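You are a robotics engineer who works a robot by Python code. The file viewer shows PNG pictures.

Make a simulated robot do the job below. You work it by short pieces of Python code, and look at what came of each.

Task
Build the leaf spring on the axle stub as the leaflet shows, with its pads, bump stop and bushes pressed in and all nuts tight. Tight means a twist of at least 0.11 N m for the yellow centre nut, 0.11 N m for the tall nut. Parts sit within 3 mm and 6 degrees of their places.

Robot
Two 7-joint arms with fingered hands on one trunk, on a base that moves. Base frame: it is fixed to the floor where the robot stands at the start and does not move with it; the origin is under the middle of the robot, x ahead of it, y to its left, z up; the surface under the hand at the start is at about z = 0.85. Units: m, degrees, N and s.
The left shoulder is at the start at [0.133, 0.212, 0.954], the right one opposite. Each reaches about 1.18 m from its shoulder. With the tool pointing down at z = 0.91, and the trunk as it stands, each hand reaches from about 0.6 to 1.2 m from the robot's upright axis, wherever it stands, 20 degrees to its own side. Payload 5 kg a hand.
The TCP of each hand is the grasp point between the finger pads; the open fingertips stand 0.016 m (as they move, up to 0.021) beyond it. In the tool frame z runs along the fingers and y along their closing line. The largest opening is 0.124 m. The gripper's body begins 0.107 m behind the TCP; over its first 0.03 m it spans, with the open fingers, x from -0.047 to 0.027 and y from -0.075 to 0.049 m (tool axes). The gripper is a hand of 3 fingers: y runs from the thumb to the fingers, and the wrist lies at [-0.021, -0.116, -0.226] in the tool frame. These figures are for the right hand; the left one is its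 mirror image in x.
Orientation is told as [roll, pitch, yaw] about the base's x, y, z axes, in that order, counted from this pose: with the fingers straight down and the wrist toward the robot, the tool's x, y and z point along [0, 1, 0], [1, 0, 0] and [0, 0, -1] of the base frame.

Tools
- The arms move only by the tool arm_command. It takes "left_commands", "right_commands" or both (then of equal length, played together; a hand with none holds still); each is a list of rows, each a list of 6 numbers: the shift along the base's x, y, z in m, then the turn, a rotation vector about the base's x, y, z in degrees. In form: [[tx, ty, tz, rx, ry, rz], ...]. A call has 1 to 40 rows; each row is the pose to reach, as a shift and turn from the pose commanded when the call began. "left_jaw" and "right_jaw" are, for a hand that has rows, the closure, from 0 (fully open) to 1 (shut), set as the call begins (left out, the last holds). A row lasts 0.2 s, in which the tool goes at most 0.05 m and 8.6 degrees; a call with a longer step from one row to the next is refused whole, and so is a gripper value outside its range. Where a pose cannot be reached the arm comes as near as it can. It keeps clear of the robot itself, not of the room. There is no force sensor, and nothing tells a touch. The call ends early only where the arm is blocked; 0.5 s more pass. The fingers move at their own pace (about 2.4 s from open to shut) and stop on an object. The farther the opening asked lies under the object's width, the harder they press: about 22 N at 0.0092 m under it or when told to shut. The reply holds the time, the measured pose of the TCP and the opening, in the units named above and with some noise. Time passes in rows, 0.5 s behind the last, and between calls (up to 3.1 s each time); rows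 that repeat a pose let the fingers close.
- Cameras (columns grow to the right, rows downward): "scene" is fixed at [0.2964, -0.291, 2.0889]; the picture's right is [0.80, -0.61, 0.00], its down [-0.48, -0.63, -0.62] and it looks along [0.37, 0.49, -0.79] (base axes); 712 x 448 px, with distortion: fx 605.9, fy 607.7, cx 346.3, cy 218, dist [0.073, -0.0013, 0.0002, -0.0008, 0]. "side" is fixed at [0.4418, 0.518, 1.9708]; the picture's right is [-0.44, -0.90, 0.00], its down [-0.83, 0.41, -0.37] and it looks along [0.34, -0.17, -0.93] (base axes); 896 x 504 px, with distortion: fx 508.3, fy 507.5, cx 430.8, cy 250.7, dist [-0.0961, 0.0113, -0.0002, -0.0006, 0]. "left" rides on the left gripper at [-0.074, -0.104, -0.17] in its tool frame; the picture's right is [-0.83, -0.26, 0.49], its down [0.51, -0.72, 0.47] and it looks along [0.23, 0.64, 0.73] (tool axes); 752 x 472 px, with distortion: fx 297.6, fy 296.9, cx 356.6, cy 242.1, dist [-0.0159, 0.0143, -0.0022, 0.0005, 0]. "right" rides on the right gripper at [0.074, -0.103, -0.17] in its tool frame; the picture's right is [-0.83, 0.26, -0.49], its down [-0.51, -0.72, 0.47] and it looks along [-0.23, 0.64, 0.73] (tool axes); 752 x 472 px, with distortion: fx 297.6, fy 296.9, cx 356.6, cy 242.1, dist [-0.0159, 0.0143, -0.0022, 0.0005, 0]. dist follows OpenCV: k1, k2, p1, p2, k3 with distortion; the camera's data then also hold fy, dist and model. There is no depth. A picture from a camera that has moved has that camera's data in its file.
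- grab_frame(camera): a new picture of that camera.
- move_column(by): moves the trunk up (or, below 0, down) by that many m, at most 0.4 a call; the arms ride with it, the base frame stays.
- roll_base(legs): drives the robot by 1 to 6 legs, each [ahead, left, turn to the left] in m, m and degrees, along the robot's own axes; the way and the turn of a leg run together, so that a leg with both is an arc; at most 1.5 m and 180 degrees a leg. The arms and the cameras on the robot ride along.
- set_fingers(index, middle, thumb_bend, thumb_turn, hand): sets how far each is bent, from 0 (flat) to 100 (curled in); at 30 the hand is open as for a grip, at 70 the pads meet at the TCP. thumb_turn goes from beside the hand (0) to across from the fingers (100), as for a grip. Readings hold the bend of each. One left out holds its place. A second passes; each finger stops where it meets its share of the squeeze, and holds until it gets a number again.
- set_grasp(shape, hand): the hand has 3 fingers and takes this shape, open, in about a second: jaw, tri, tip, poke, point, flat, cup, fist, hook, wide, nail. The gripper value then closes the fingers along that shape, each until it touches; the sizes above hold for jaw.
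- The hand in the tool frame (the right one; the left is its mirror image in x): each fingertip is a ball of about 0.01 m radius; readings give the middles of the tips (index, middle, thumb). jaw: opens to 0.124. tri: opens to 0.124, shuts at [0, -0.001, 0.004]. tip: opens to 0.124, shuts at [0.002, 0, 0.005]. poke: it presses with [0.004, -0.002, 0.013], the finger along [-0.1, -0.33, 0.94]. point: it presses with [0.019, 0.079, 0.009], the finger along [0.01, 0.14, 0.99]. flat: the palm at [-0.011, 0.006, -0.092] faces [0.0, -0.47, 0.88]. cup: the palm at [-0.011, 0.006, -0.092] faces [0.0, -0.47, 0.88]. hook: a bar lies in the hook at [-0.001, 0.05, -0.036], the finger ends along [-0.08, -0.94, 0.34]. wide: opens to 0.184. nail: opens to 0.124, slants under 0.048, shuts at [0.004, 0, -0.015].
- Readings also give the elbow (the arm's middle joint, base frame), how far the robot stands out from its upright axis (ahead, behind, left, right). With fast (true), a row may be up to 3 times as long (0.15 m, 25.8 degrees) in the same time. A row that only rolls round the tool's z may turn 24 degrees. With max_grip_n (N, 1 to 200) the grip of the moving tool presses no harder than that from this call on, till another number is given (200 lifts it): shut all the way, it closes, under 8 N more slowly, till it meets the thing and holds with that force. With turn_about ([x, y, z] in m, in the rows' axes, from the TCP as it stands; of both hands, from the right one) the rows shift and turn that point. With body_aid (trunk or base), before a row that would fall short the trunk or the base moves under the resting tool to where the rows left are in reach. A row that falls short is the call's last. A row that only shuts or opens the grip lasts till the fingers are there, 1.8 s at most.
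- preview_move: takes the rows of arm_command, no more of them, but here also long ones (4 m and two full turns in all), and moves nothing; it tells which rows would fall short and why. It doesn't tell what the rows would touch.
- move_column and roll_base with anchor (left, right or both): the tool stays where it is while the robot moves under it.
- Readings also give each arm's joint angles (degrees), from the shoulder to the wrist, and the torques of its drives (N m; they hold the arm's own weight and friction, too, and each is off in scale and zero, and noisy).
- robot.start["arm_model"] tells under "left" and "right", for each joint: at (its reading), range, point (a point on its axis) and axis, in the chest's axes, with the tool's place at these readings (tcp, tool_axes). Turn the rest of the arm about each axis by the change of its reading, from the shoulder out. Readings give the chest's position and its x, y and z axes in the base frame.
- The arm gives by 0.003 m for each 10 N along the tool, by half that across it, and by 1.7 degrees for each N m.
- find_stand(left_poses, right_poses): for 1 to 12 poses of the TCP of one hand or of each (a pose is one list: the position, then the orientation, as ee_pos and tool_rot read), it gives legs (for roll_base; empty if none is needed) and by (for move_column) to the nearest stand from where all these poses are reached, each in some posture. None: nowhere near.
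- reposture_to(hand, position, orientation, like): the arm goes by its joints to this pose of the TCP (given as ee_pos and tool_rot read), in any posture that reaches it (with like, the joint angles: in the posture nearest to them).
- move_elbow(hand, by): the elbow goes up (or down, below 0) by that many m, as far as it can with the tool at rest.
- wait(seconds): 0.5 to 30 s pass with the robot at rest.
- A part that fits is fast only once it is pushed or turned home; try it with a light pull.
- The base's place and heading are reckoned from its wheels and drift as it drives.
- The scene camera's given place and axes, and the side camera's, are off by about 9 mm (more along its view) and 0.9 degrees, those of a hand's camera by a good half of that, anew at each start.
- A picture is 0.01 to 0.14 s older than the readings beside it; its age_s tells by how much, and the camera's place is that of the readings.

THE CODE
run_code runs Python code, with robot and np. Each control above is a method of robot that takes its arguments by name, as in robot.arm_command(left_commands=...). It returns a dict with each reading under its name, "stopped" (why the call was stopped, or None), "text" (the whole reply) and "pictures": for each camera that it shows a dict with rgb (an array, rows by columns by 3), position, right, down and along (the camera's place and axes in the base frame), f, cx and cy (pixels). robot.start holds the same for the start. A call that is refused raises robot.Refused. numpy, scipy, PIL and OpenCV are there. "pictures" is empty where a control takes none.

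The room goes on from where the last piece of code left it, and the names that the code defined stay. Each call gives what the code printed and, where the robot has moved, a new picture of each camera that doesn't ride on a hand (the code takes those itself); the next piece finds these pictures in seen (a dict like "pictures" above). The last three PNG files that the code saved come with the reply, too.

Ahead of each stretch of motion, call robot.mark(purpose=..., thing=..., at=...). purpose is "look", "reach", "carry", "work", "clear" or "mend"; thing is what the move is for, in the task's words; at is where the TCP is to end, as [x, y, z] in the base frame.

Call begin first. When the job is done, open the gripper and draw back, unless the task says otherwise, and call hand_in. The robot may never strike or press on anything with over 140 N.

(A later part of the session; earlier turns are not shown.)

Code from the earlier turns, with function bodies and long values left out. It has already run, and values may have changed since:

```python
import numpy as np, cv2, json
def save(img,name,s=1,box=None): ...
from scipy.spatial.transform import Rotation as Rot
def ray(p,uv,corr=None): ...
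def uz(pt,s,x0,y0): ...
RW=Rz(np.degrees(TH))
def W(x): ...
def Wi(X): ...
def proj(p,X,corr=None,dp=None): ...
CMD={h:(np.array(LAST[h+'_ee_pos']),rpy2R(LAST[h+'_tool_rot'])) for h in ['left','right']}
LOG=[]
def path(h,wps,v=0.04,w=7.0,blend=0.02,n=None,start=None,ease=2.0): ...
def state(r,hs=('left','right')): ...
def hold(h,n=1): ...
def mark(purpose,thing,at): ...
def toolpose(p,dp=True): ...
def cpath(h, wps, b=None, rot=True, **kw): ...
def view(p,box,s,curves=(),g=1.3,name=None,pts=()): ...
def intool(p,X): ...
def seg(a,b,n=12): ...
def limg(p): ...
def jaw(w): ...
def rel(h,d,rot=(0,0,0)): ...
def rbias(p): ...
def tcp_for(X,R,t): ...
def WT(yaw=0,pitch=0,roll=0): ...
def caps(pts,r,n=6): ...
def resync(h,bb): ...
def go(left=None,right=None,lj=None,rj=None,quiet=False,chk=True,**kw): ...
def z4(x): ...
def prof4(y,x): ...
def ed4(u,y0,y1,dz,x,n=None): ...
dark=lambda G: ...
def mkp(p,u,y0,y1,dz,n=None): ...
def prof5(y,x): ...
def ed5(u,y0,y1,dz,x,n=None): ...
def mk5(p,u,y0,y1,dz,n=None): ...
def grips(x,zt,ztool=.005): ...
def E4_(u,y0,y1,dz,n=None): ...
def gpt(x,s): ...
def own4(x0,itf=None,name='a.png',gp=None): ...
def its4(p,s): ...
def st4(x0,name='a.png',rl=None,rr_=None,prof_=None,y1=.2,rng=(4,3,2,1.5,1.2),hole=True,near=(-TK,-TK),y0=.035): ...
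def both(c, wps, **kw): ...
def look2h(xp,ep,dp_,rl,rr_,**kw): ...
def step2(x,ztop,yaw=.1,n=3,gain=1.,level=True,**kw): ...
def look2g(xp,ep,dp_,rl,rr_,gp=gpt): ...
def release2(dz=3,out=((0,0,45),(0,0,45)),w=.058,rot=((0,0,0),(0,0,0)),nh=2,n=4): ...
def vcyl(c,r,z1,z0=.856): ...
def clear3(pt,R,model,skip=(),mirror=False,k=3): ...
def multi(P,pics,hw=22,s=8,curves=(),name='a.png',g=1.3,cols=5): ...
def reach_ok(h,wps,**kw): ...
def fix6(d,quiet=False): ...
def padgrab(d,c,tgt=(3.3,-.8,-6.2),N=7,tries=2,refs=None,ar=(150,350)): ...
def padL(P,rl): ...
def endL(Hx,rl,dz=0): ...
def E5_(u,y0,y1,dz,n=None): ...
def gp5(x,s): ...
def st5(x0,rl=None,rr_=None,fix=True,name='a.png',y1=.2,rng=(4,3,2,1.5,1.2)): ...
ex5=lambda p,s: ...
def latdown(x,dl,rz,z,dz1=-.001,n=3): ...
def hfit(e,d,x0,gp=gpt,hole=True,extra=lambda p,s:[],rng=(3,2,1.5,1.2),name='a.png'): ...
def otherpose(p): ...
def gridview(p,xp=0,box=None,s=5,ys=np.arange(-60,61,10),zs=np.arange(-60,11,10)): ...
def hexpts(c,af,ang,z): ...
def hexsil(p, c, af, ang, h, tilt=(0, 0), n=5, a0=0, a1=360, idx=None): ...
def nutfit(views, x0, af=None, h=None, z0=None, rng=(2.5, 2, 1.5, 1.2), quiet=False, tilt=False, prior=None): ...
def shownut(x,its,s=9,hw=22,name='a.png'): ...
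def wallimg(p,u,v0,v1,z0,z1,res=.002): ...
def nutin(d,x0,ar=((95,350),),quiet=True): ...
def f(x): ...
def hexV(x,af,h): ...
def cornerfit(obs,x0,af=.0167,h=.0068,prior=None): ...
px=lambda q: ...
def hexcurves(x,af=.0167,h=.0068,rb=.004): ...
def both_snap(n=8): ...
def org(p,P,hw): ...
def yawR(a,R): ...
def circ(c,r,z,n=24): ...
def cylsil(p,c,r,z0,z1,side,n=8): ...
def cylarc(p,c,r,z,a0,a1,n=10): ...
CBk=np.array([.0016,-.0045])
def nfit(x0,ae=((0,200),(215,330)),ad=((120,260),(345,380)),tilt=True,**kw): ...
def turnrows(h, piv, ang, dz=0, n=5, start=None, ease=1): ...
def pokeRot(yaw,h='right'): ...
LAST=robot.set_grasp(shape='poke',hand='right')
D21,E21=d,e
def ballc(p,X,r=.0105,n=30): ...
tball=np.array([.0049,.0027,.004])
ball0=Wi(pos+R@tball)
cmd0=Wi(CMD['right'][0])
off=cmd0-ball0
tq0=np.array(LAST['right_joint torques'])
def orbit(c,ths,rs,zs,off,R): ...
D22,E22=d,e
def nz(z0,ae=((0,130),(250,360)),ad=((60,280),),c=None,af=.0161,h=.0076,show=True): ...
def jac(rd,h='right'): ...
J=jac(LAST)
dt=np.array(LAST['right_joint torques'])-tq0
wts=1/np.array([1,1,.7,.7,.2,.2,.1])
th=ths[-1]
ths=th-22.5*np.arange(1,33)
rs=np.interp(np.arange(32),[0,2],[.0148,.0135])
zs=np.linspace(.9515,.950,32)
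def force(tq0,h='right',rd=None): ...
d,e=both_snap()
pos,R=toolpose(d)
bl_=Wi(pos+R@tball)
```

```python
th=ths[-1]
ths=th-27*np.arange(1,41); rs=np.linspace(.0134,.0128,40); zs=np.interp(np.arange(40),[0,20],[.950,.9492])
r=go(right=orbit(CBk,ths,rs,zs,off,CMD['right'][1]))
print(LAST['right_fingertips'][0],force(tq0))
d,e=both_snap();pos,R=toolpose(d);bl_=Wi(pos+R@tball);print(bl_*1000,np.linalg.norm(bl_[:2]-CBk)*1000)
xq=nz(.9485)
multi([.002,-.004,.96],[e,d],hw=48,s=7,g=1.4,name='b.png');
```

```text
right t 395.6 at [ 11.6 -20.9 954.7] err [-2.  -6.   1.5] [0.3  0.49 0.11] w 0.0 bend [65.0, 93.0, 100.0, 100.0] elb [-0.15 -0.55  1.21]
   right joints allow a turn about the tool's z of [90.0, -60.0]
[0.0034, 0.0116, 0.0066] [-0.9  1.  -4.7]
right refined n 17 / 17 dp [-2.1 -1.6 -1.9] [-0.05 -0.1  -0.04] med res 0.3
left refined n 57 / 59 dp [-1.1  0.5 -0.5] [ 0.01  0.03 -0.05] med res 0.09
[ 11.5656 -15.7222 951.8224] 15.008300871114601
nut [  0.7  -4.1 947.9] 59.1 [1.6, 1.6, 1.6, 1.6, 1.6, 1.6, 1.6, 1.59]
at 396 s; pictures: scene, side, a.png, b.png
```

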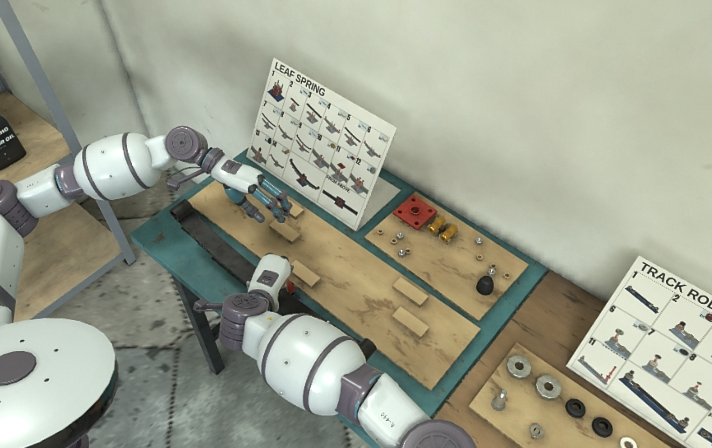

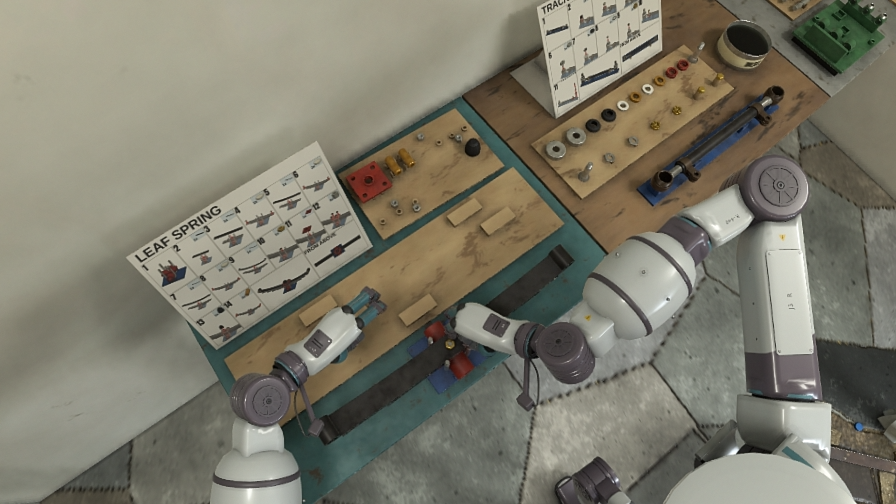

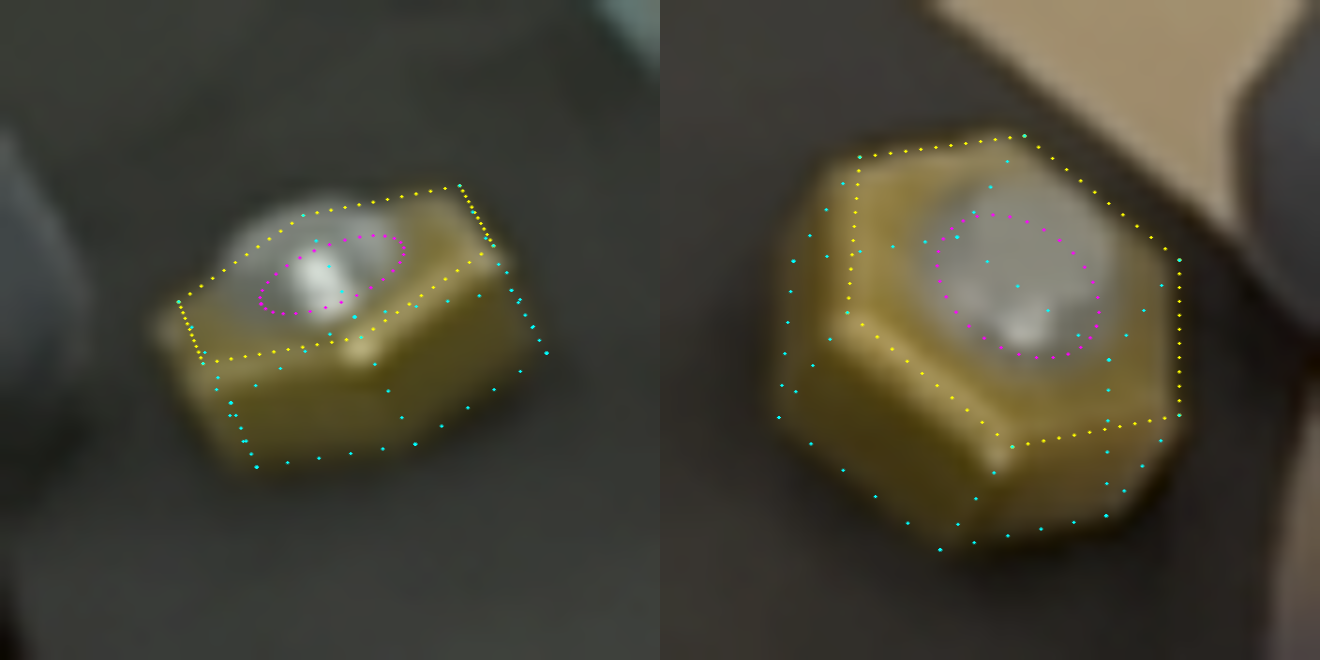

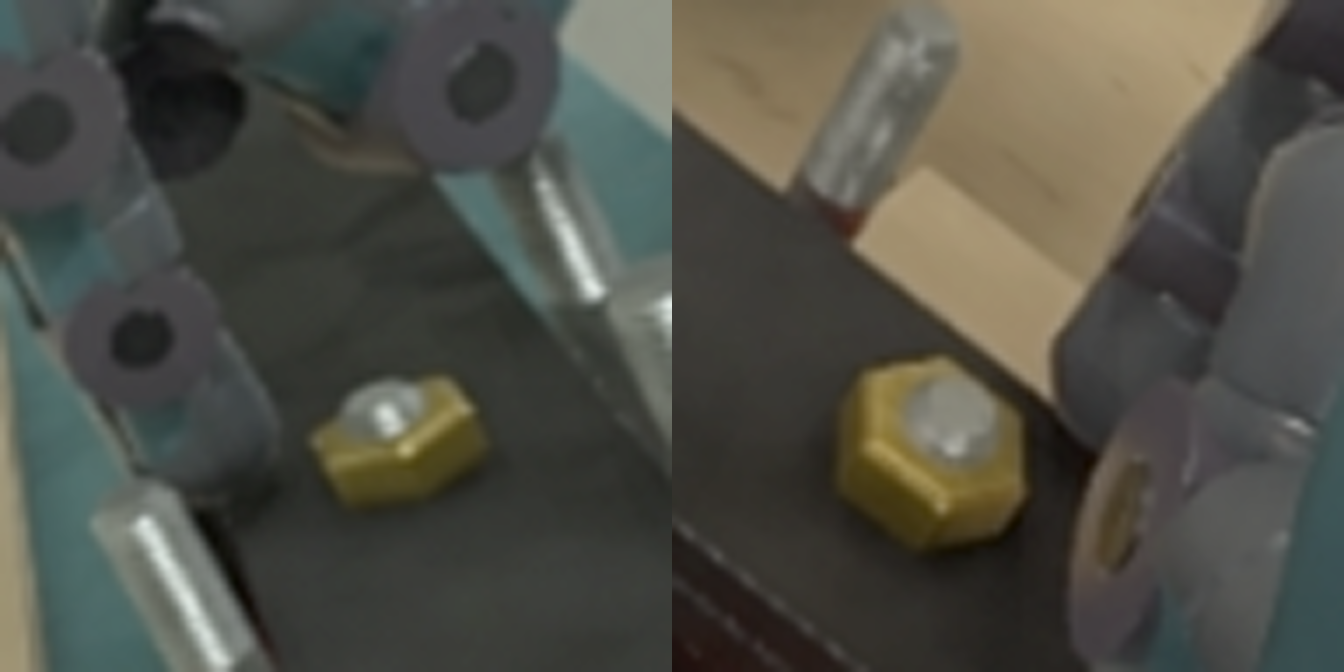

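```python
D23,E23=d,e
for k in ['chest position','robot x, y, heading','trunk travel left (down, up)','right_joint angles']: print(k,D22['rd'][k],LAST[k])
state(LAST)
x,its=nutfit([(e,(0,215),(300,360)),(d,)],np.r_[*CBk,.9472,59,.0163,.008],rng=(2,1.5,1.5,1.2))
x,its=nutfit([(e,(0,215),(300,360))],np.r_[*CBk,.9472,59,.0163,.008],rng=(2,1.5,1.5,1.2),prior=lambda x:[(x[1]-CBk[1])/.0001])
multi([*CBk,.943],[e,d],hw=22,s=15,g=1.9,curves=hexcurves(np.r_[x[:4],0,0],x[4],x[5])[:2]+[hexcurves(np.r_[x[:2],.938,x[3],0,0],x[4],x[5])[0]]);
pos,R=toolpose(d)
multi([.012,-.004,.948],[e],hw=30,s=14,g=1.9,name='b.png',curves=[seg(W([.0235,-.04,.938]),W([.0235,.04,.938]),30),ballc(e,pos+R@np.array([.0034,.0125,.0066]),.0086)]);
```

```text
chest position [0.0856, 0.242, 1.1201] [0.0868, 0.2411, 1.1201]
robot x, y, heading [0.0034, 0.2276, 10.6] [0.0038, 0.2271, 10.5]
trunk travel left (down, up) [-0.297, 0.266] [-0.297, 0.266]
right_joint angles [141.6, 40.0, -104.4, 136.7, 37.4, -67.9, 96.4] [141.7, 40.0, -104.3, 136.7, 38.0, -67.6, 96.5]
left t 395.6 at [125.8 106.1 993.6] err [-0.  -3.9 -1.1] [ 0.08  0.11 -0.11] w 0.0577 bend [51.0, 51.0, 51.0, 100.0] elb [-0.28  0.56  1.03]
right t 395.6 at [ 11.6 -20.9 954.7] err [-2.  -6.   1.5] [0.3  0.49 0.11] w 0.0 bend [65.0, 93.0, 100.0, 100.0] elb [-0.15 -0.55  1.21]
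   right joints allow a turn about the tool's z of [90.0, -60.0]
nut [  1.3  -4.  946.2] ang 57.9 af,h [17.4  5.3] []
nut [  1.7  -4.5 947.5] ang 1.9 af,h [17.5  6.5] []
at 396 s; pictures: a.png, b.png
```

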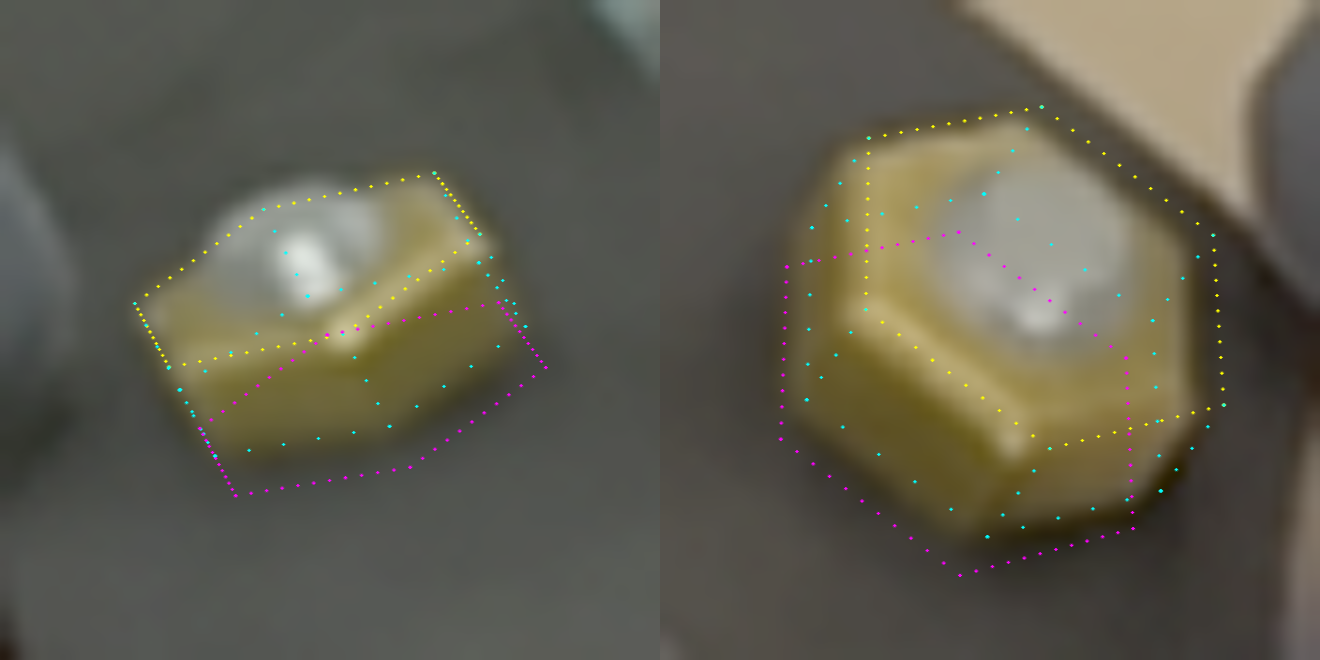

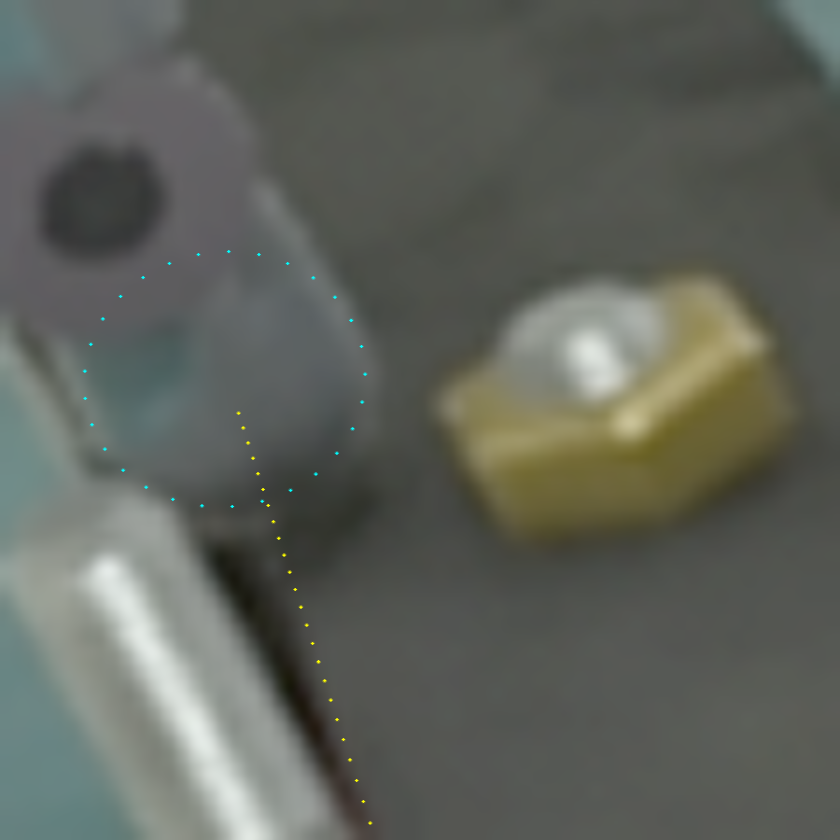

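```python
def bevV(x,af,h,bv):
    V=np.vstack([hexpts([0,0],af-2*bv,x[3],0),hexpts([0,0],af,x[3],-bv),hexpts([0,0],af,x[3],-h+bv),hexpts([0,0],af-2*bv,x[3],-h)])
    return W(x[:3]+V)
def ymask(p):
    I=p['rgb'].astype(np.float32);return ((I[...,0]+I[...,1])/2-I[...,2])/(I.sum(2)/3+12)
def silfit(pics,x0,af=.0165,h=.008,bv=.0006,show=True,free=True):
    # fit soft silhouettes to yellowness
    data=[]
    for p in pics:
        c=np.round(proj(p,W(np.array(x0[:3])-[0,0,.004]))).astype(int);hw=22
        I=p['rgb'].astype(np.float32)[c[1]-hw:c[1]+hw,c[0]-hw:c[0]+hw];data.append((p,c-hw,I))
    return data
ims=[]
for p in (E21,E22,E23):
    c=np.round(proj(p,W([*CBk,.946]))).astype(int)
    ims.append(view(p,(c[0]-16,c[1]-16,c[0]+16,c[1]+16),14,[circ(CBk,.005,.9384,40),circ(CBk,.004,.9506,40)],g=2.0))
ims2=[]
for p in (D21,D22,D23):
    c=np.round(proj(p,W([*CBk,.946]))).astype(int)
    ims2.append(view(p,(c[0]-22,c[1]-22,c[0]+22,c[1]+22),10,[circ(CBk,.005,.9384,40),circ(CBk,.004,.9506,40)],g=2.0))
A=np.hstack(ims);B=np.hstack(ims2);B=np.pad(B,((0,0),(0,A.shape[1]-B.shape[1]),(0,0)));save(np.vstack([A,B]),'a.png')
```

```text
at 396 s; pictures: a.png
```

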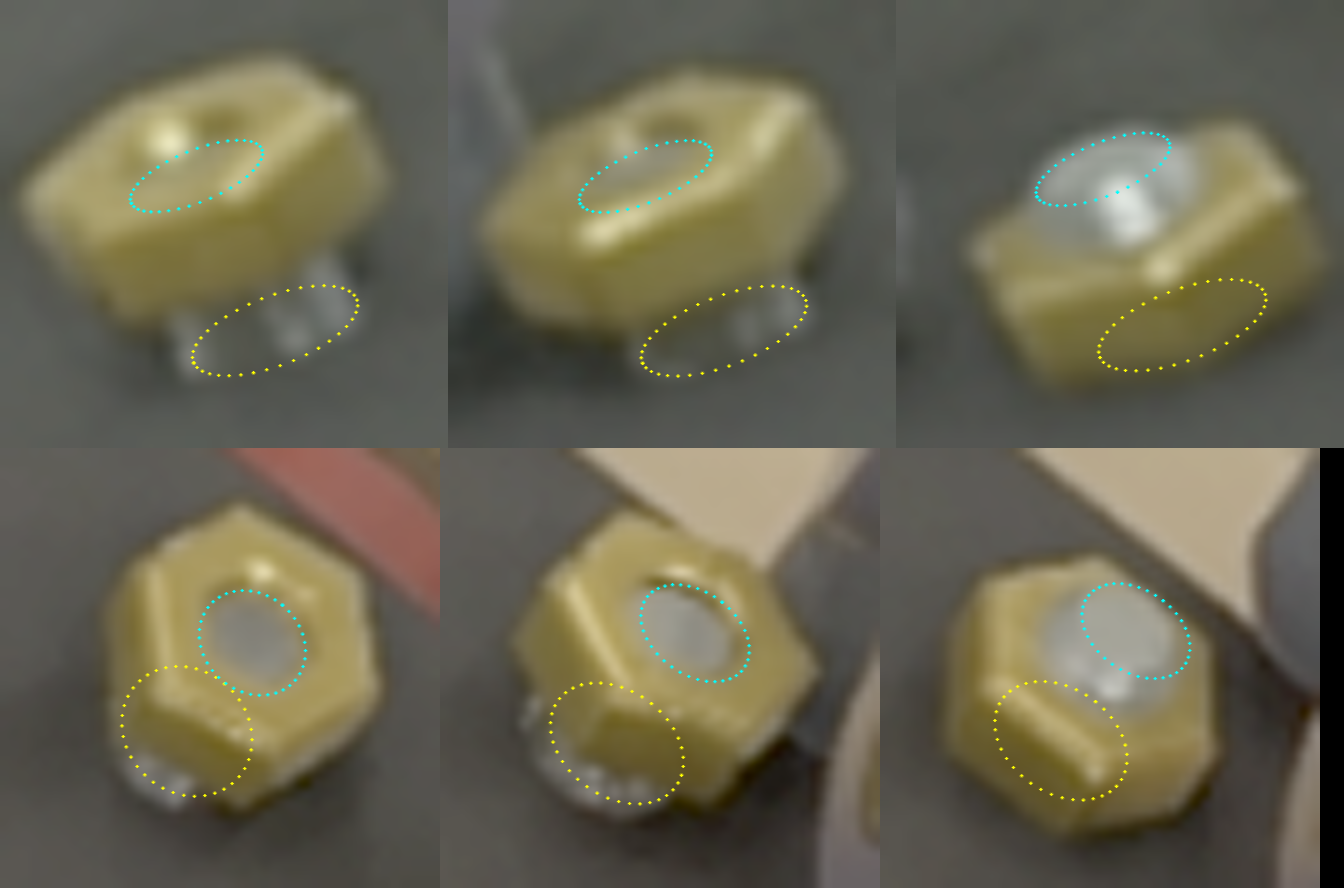

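```python
seen_=set()
for c_,L in LOG:
    for h in('left','right'):
        if L.get(h+'_shape') in('tip','tri') or (L.get(h+'_shape')=='jaw' and L[h+'_gripper_width']<.03 and h=='right'):
            k=(h,L[h+'_shape'],round(L[h+'_gripper_width'],3))
            if k not in seen_: seen_.add(k);print(L['clock'],k,L[h+'_fingertips'],L[h+'_bend'])
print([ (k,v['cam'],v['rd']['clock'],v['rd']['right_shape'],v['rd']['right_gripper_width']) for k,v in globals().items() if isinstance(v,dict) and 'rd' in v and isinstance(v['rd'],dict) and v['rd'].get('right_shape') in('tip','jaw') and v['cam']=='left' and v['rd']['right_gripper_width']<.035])
```

```text
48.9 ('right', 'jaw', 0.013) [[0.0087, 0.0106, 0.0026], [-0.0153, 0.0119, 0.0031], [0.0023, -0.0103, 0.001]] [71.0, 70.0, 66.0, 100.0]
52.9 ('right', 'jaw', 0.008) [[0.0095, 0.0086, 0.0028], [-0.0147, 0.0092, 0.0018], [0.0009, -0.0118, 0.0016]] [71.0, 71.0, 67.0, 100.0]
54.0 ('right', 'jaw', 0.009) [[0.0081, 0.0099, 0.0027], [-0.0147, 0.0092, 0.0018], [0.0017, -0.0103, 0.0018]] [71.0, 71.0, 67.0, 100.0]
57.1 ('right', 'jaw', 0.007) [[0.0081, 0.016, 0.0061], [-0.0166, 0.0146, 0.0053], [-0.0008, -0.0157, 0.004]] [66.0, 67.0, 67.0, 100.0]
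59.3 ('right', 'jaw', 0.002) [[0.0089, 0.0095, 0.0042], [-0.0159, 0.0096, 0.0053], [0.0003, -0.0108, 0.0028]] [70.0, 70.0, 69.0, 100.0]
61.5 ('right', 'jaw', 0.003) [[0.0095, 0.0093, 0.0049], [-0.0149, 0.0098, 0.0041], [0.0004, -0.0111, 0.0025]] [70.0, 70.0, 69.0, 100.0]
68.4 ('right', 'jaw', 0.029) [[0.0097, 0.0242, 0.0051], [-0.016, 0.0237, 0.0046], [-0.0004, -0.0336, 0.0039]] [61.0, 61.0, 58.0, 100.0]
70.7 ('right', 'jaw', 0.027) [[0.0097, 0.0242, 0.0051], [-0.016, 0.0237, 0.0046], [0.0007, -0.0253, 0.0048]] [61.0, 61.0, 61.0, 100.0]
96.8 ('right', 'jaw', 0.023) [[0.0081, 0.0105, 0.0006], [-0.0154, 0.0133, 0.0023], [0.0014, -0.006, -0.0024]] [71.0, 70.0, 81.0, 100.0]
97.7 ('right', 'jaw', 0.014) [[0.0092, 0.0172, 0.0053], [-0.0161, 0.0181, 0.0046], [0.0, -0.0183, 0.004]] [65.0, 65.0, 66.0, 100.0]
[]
at 396 s; pictures: none, as the robot has not moved
```

```python
Rt=WT(14,0);tt=np.array([.002,0,.0045])
bb=rbias(d);bb=(np.array([-.003,-.003,-.001]),bb[1])
mark('reach','yellow centre nut',tcp_for([*CBk,.949],Rt,tt))
x=path('right',[rel('right',[0,0,25])],n=3,ease=1)
x+=path('right',[(tcp_for([*CBk,.995],Rt,tt)-bb[0],Rt)],start=x[-1],ease=1,w=8)
r=go(right=x)
LAST=robot.set_grasp(shape='tip',hand='right');print(LAST['right_fingertips'])
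r=go(right=path('right',[rel('right',[0,0,-17])],n=8,ease=2),rj=jaw(.028))
print(LAST['right_fingertips'],LAST['right_joint angles'])
d,e=both_snap();pos,R=toolpose(d);print(rbias(d)[0]*1000)
multi([.002,-.004,.99],[e,d],hw=80,s=4,g=1.4,curves=lambda p:[ballc(p,pos+R@np.array(LAST['right_fingertips'][i]),.009) for i in range(3)]);
```

```text
right t 397.5 at [   4.8   -4.6 1000.1] err [-0.3 -1.2 -0.4] [ 0.02 -0.1   0.04] w 0.0 bend [71.0, 93.0, 100.0, 100.0] elb [-0.14 -0.49  1.29]
   right joints allow a turn about the tool's z of [120.0, -240.0]
[[-0.0009, 0.068, 0.0042], [-0.0124, -0.0041, -0.0572], [0.0001, -0.0678, 0.0036]]
right t 402.4 at [  3.3  -5.5 981.7] err [-1.7 -2.1 -1.8] [0.   0.   0.04] w 0.0284 bend [60.0, 93.0, 61.0, 100.0] elb [-0.13 -0.49  1.28]
   right joints allow a turn about the tool's z of [120.0, -240.0]
[[0.0019, 0.0235, 0.0051], [-0.0124, -0.0041, -0.0572], [0.0, -0.0252, 0.0034]] [149.7, 31.2, -101.9, 125.9, 70.1, -73.3, 86.2]
right refined n 27 / 27 dp [-1.  -0.5 -1.1] [-0.03  0.01  0.14] med res 0.33
left refined n 41 / 42 dp [ 0.2  2.5 -1.1] [0.02 0.11 0.01] med res 0.08
[-2.4107 -1.9879 -1.3598]
at 402 s; pictures: scene, side, a.png
```

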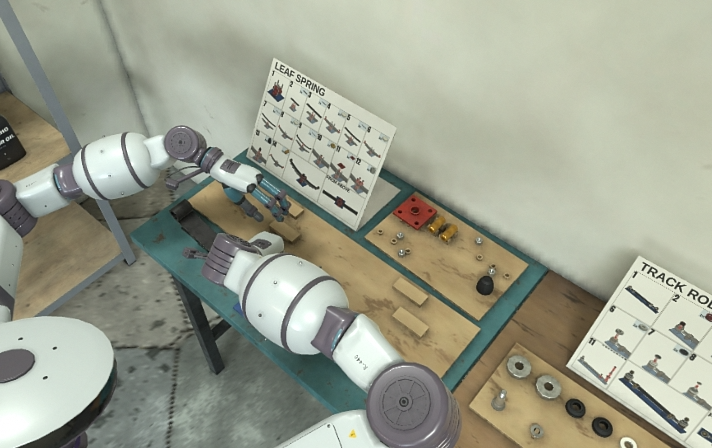

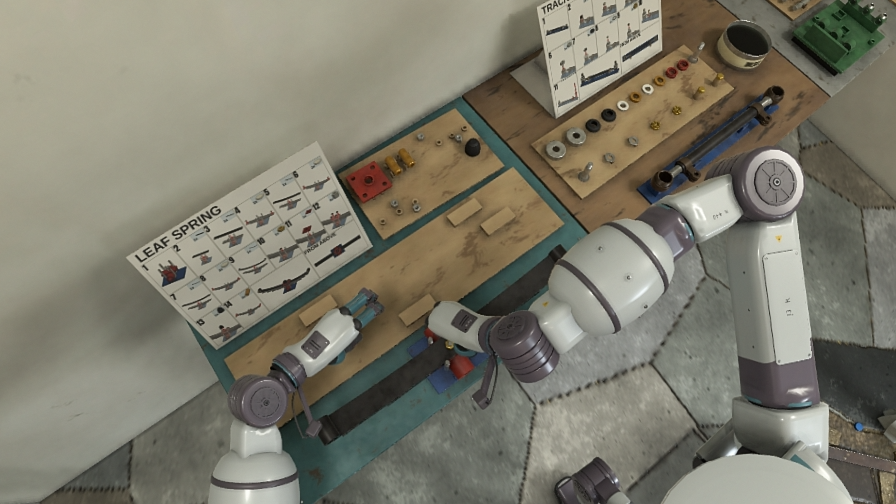

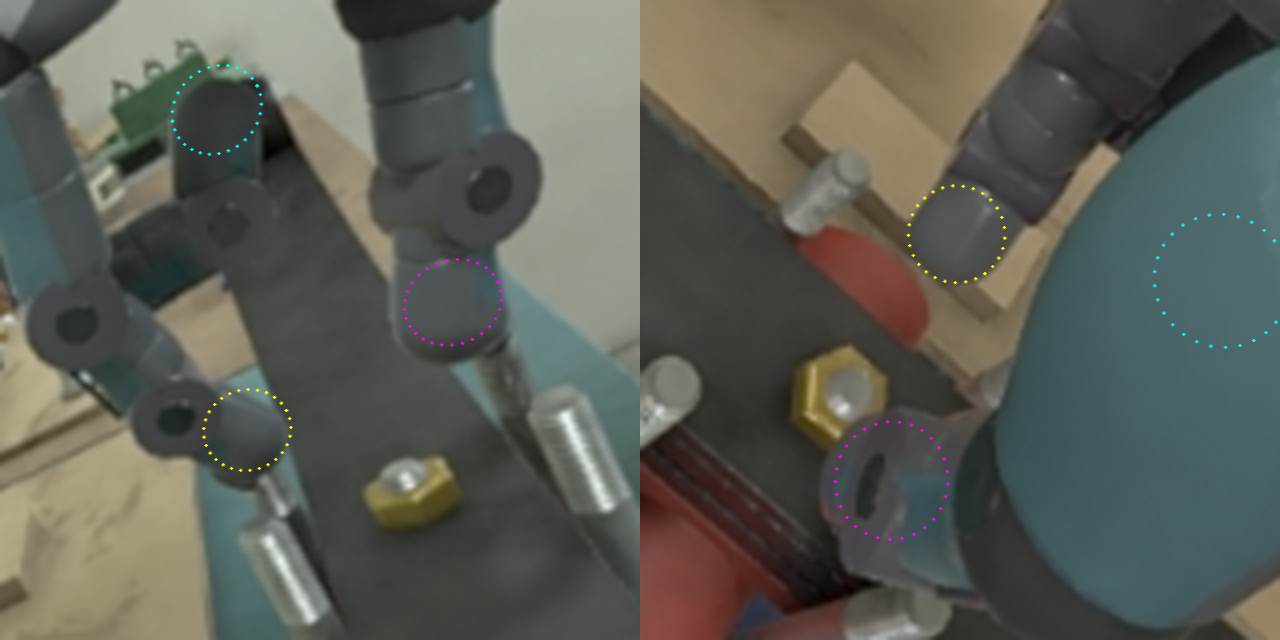

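```python
D24,E24=d,e
oe=org(e,[.002,-.004,.99],80)
def onplane(p,uv,X,n):
    t,dv=ray(p,uv);return t+dv*((X-t)@n)/(dv@n)
for nm,q,xo in [('itip',(248,447),.002),('ibot',(262,488),.002),('dip',(178,420),.013),('pip',(78,325),.016),('ttip',(447,313),0),('tbot',(462,360),0),('tip joint',(490,188),.013)]:
    P=onplane(e,uz(q,4,*oe),pos+R@np.array([xo,0,0]),R[:,0]);print(nm,np.round(intool(d,P)*1000,1),np.round(Wi(P)*1000,1))
```

```text
itip [ 2.  24.9  8.9] [ 26.3   2.6 973.3]
ibot [ 2.  26.4 19.2] [ 27.8   3.  963. ]
dip [13.  36.4 -8.5] [ 34.8  16.1 990.7]
pip [ 16.   44.9 -38.3] [  42.3   21.  1020.5]
ttip [  0.  -23.5   5. ] [-20.1 -11.2 977.1]
tbot [  0.  -22.2  16.2] [-18.8 -10.8 965.9]
tip joint [ 13.  -35.5 -18.2] [ -35.    -1.5 1000.3]
at 402 s; pictures: none, as the robot has not moved
```

```python
def tipmodel(w):
    y=w/2+.0105
    return caps([[.002,y,.0085],[.002,y+.012,-.0085]],.0095)+caps([[.002,y+.012,-.0085],[.004,y+.021,-.038]],.012)+caps([[0,-y+.001,.005],[0,-y-.011,-.018]],.0115)+caps([[0,-y-.011,-.018],[0,-y-.025,-.045]],.014)
ttc=np.array([.001,.0005,.007])
for w in(.016,.024):
  print(w)
  for yaw in range(30,-31,-5):
    Ra=WT(yaw,-3);pt=tcp_for([*CBk,.9497],Ra,ttc)
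    print(' ',yaw,clear3(pt,Ra,tipmodel(w),k=2))
```

```text
0.016
  30 [('uNR', -2.5), ('uFL', -2.4)]
  25 [('uNR', -1.1), ('uFL', -0.5)]
  20 [('uNR', 0.7), ('uFL', 1.6)]
  15 [('uNR', 2.8), ('uFL', 3.9)]
  10 [('uNR', 5.1), ('uFL', 6.3)]
  5 [('uNR', 7.5), ('uFL', 8.8)]
  0 [('uNR', 10.0), ('uFL', 11.3)]
  -5 [('uFR', 9.7), ('uNL', 10.3)]
  -10 [('uFR', 7.2), ('uNL', 7.8)]
  -15 [('uFR', 4.7), ('uNL', 5.4)]
  -20 [('uFR', 2.3), ('uNL', 3.1)]
  -25 [('uFR', 0.1), ('uNL', 1.0)]
  -30 [('uFR', -2.0), ('uNL', -0.8)]
0.024
  30 [('uFL', -4.6), ('uNR', -4.1)]
  25 [('uFL', -2.2), ('uNR', -2.1)]
  20 [('uNR', -0.0), ('uFL', 0.4)]
  15 [('uNR', 2.4), ('uFL', 3.2)]
  10 [('uNR', 5.0), ('uFL', 6.0)]
  5 [('uNR', 7.8), ('uFL', 8.9)]
  0 [('uNR', 10.4), ('uFL', 11.7)]
  -5 [('uFR', 9.7), ('uNL', 10.5)]
  -10 [('uFR', 6.9), ('uNL', 7.7)]
  -15 [('uFR', 4.1), ('uNL', 5.0)]
  -20 [('uFR', 1.2), ('uNL', 2.4)]
  -25 [('uFR', -1.5), ('uNL', -0.1)]
  -30 [('uFR', -4.0), ('uNL', -2.2)]
at 402 s; pictures: none, as the robot has not moved
```

```python
bb=rbias(d)
Ra=WT(16,-3);pt=tcp_for([*CBk,.950],Ra,ttc)
r=go(right=cpath('right',[(pt,Ra)],b=bb,n=5,ease=1.5),rj=jaw(.024))
tq0=np.array(LAST['right_joint torques'])
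d,e=both_snap();pos,R=toolpose(d);print(rbias(d)[0]*1000,Wi(pos+R@ttc)*1000)
multi([.002,-.004,.955],[e,d],hw=46,s=7,g=1.6);
```

```text
right t 403.9 at [  1.4  -6.6 959.2] err [-2.  -2.9  0.9] [0.1  0.08 0.19] w 0.0221 bend [61.0, 93.0, 63.0, 100.0] elb [-0.13 -0.5   1.27]
   right joints allow a turn about the tool's z of [110.0, -240.0]
right refined n 30 / 30 dp [-0.7 -0.5 -1. ] [-0.04 -0.01  0.13] med res 0.41
left refined n 41 / 42 dp [-0.2  2.6 -1. ] [0.04 0.08 0.02] med res 0.11
[-2.7617 -3.0822  0.3242] [  1.2265  -5.5841 951.684 ]
at 404 s; pictures: scene, side, a.png
```

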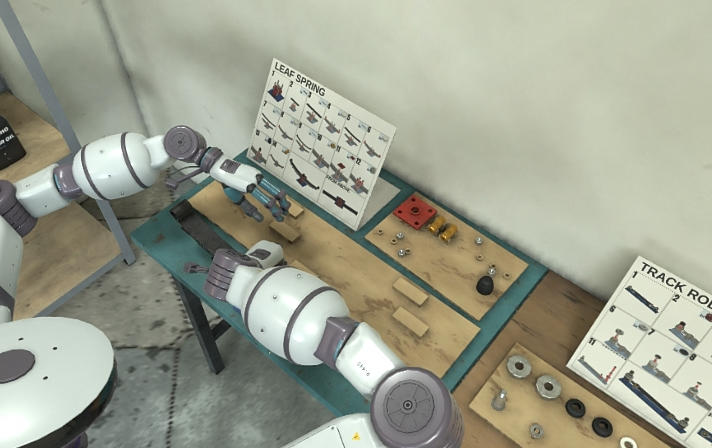

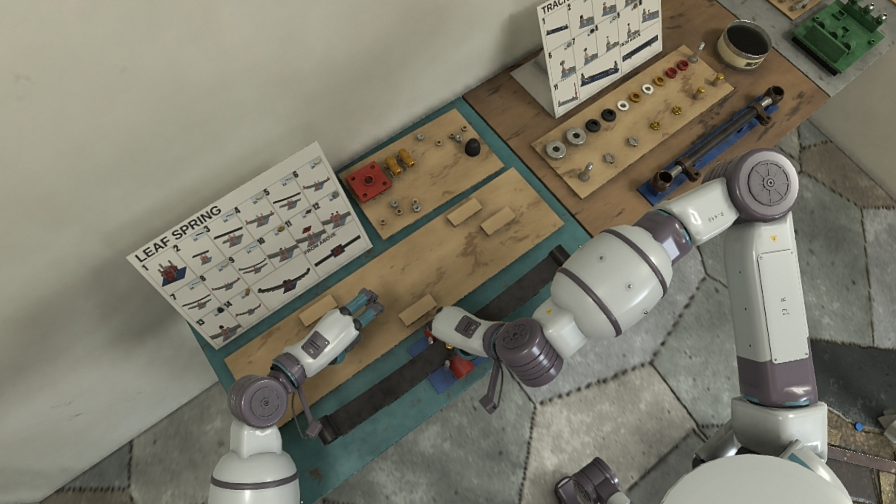

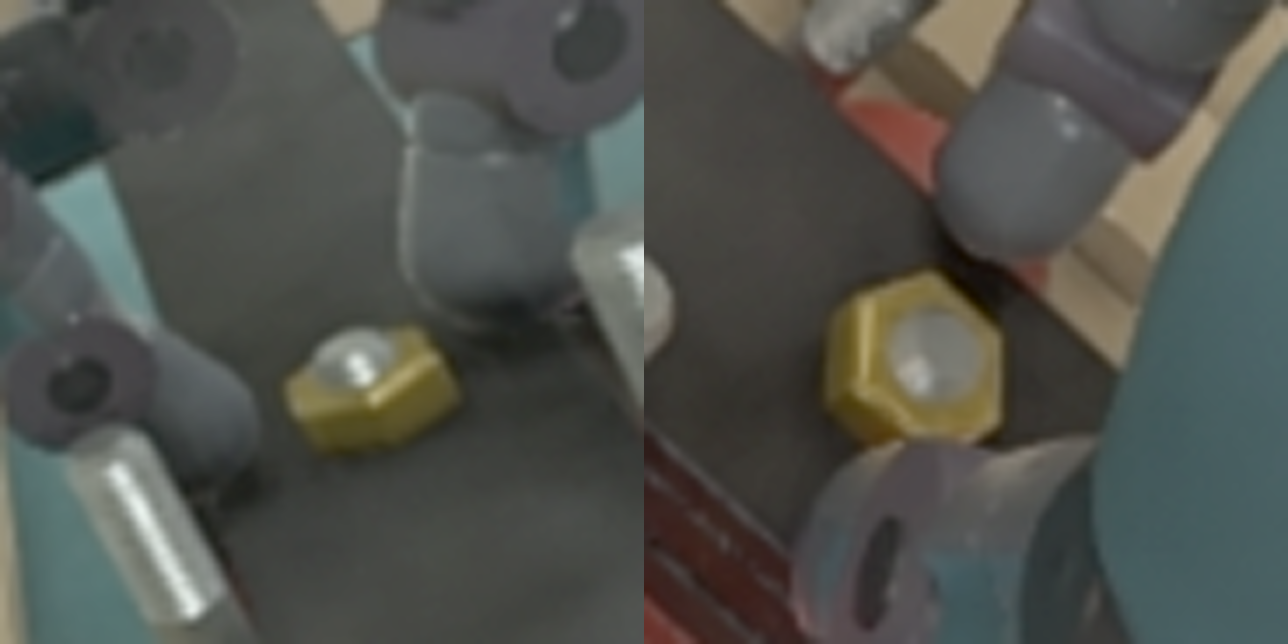

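```python
print(force(np.array(D24['rd']['right_joint torques'])))
mark('work','yellow centre nut',Wi(CMD['right'][0]))
x=path('right',[rel('right',[.3,1.2,-1.8])],n=1,ease=.5);x+=[x[-1]]*3
piv=CBk-np.array([-.0028,-.003])
x+=turnrows('right',piv,-36,0,n=7,start=x[-1])
r=go(right=x,rj=1,max_grip_n=22)
print(np.round(np.array(LAST['right_joint torques'])-tq0,2),LAST['right_fingertips'])
d,e=both_snap();pos,R=toolpose(d);print(rbias(d)[0]*1000,Wi(pos+R@ttc)*1000)
multi([.002,-.004,.955],[e,d],hw=46,s=7,g=1.6,name='b.png');
multi([*CBk,.943],[e,d],hw=22,s=15,g=1.6,curves=hexcurves(np.r_[*CBk,.947,59,0,0],.0165,.008)[:2]);
```

```text
[ 0.3 -0.4 -2.5]
right t 406.6 at [ -0.   -3.9 960.2] err [-3.3 -2.   3.7] [ 0.02 -0.28  0.29] w 0.0035 bend [66.0, 95.0, 69.0, 100.0] elb [-0.1  -0.41  1.29]
   right joints allow a turn about the tool's z of [80.0, -280.0]
[-1.15  2.37 -3.11 -0.3   0.43 -0.7  -0.05] [[0.0034, 0.0129, 0.0062], [-0.0136, -0.0039, -0.0623], [-0.0028, -0.0151, 0.0045]]
right refined n 51 / 55 dp [ 0.7 -0.2 -2.6] [ 0.03 -0.08  0.17] med res 0.21
left refined n 33 / 34 dp [-0.1  1.3 -1.6] [0.07 0.06 0.01] med res 0.1
[-3.4744 -2.3109  3.172 ] [  1.0003  -3.5995 952.7385]
at 407 s; pictures: scene, side, b.png, a.png
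```

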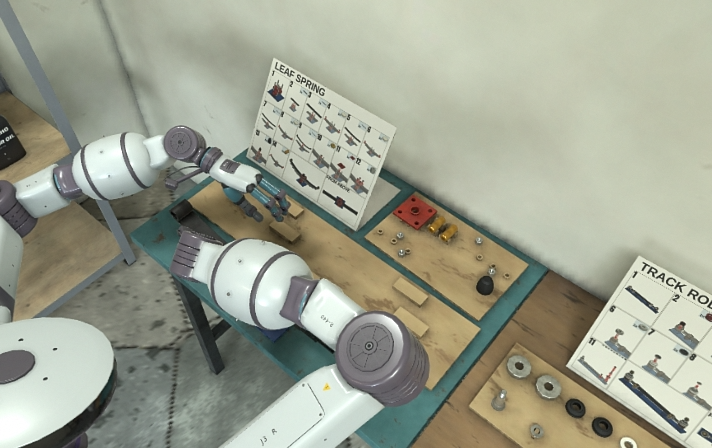

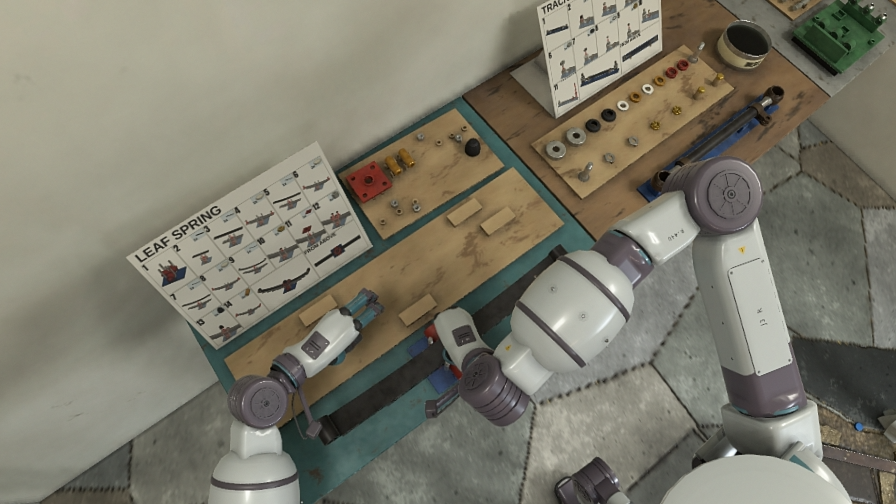

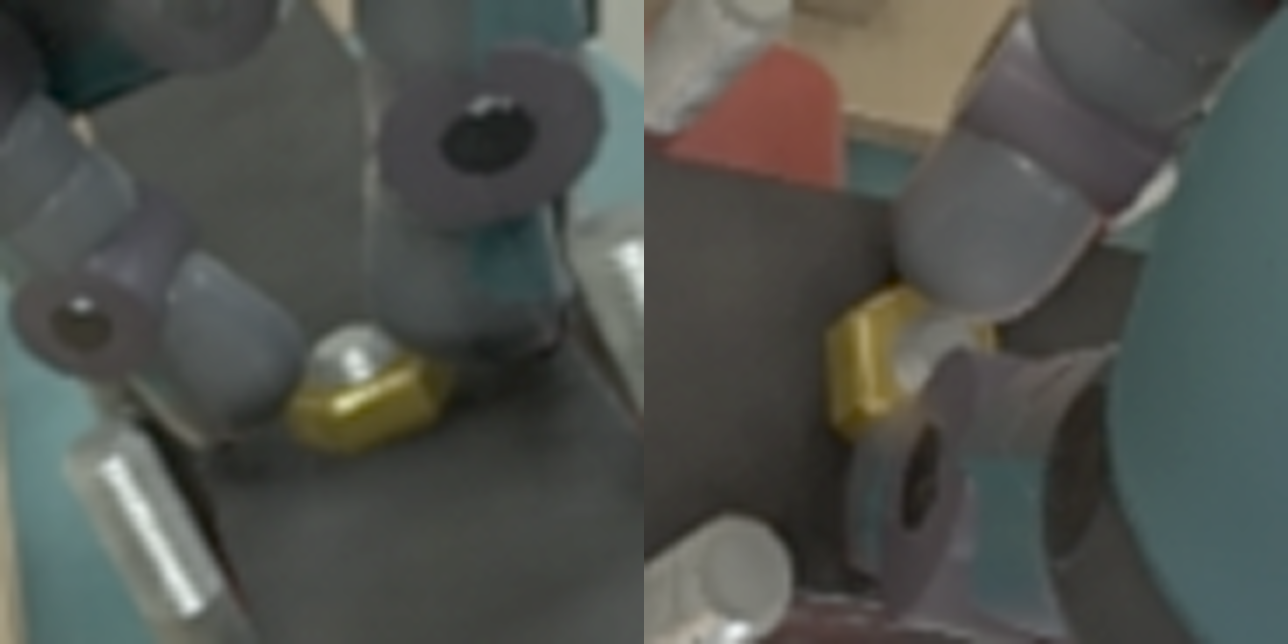

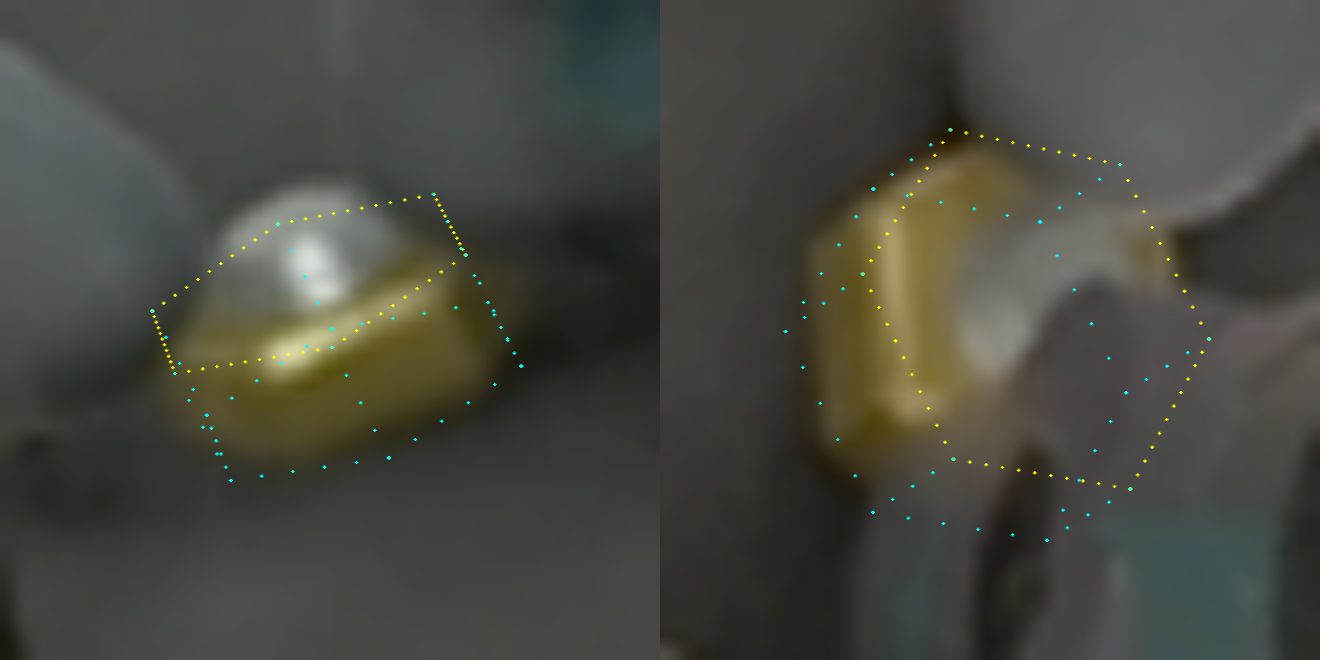

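```python
D25,E25=d,e
bb=(np.array([-.003,-.0025,0.]),np.eye(3))
Ra=WT(0,-3);c0=tcp_for([*CBk,.950],Ra,ttc)-bb[0]
x=hold('right',2)+path('right',[(c0+[-.002,.008,0],Ra)],n=3,ease=1)
cyc=[(-8.5,7),(-7,2.3),(-7,-2.3),(-8.5,-7),(-2,-8),(5.5,-7),(4.2,-2.3),(4.2,2.3),(5.5,7),(-2,8)]
x+=[(W(c0+[a/1000,b_/1000,0]),Ra) for a,b_ in cyc*2]
r=go(right=x,rj=jaw(.022))
print(LAST['right_fingertips'])
d,e=both_snap();pos,R=toolpose(d);print(rbias(d)[0]*1000,Wi(pos+R@ttc)*1000)
multi([.002,-.004,.955],[e,d],hw=46,s=7,g=1.6,name='b.png');
xq=nz(.9475,ae=((0,215),(300,360)),ad=((100,300),))
```

```text
Traceback (most recent call last):
  File "code296", line 7, in <module>
    r=go(right=x,rj=jaw(.022))
  File "code189", line 9, in go
    return _go(left,right,lj,rj,quiet,**kw)
  File "code19", line 48, in go
    r=robot.arm_command(**a,**kw); LAST=r
Refused: row 4 steps farther than a row can; nothing moved
at 407 s; pictures: scene, side
```

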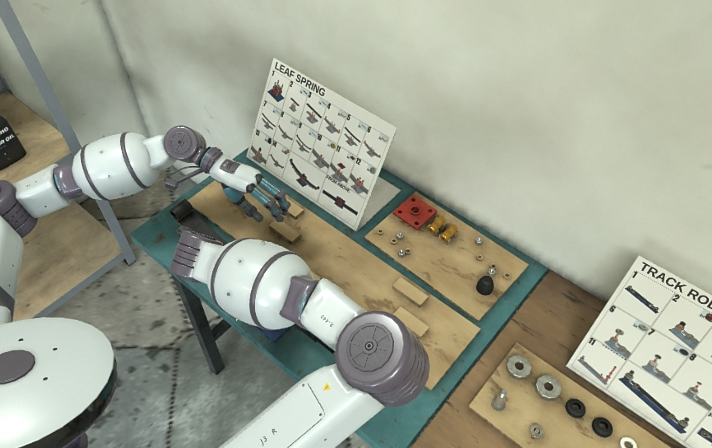

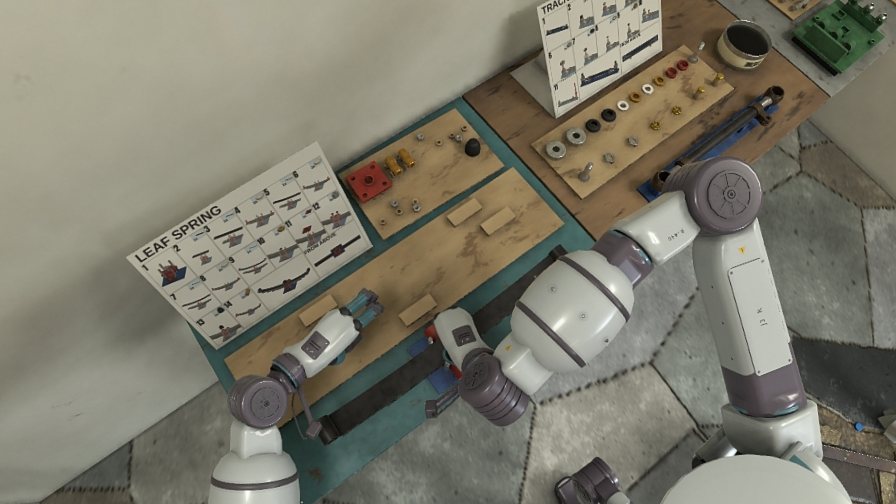

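```python
x=hold('right',2)+path('right',[(c0+[-.002,.008,0],Ra)],n=4,ease=1)
x+=[(W(c0+[a/1000,b_/1000,0]),Ra) for a,b_ in cyc*2]
r=go(right=x,rj=jaw(.022))
print(LAST['right_fingertips'])
d,e=both_snap();pos,R=toolpose(d);print(rbias(d)[0]*1000,Wi(pos+R@ttc)*1000)
multi([.002,-.004,.955],[e,d],hw=46,s=7,g=1.6,name='b.png');
xq=nz(.9475,ae=((0,215),(300,360)),ad=((100,300),))
```

```text
right t 413.0 at [ -1.1   1.5 956.7] err [-2.8 -3.5 -0.3] [ 0.    0.1  -0.16] w 0.0199 bend [61.0, 93.0, 63.0, 100.0] elb [-0.11 -0.45  1.28]
   right joints allow a turn about the tool's z of [80.0, -260.0]
[[0.0028, 0.0205, 0.0057], [-0.0132, -0.0045, -0.0572], [0.0013, -0.0204, 0.0045]]
right refined n 29 / 30 dp [-0.6 -0.3 -0.6] [-0.06 -0.05 -0.01] med res 0.23
left refined n 16 / 17 dp [-0.8  2.9 -1.7] [0.03 0.05 0.03] med res 0.14
[-3.6473 -3.2801 -0.2099] [ -1.0614   2.7029 949.7859]
nut [  1.2  -3.8 947.9] 24.7 [1.45, 1.45, 1.45, 1.45, 1.45, 1.45, 1.44, 1.44]
at 413 s; pictures: scene, side, b.png, a.png
```

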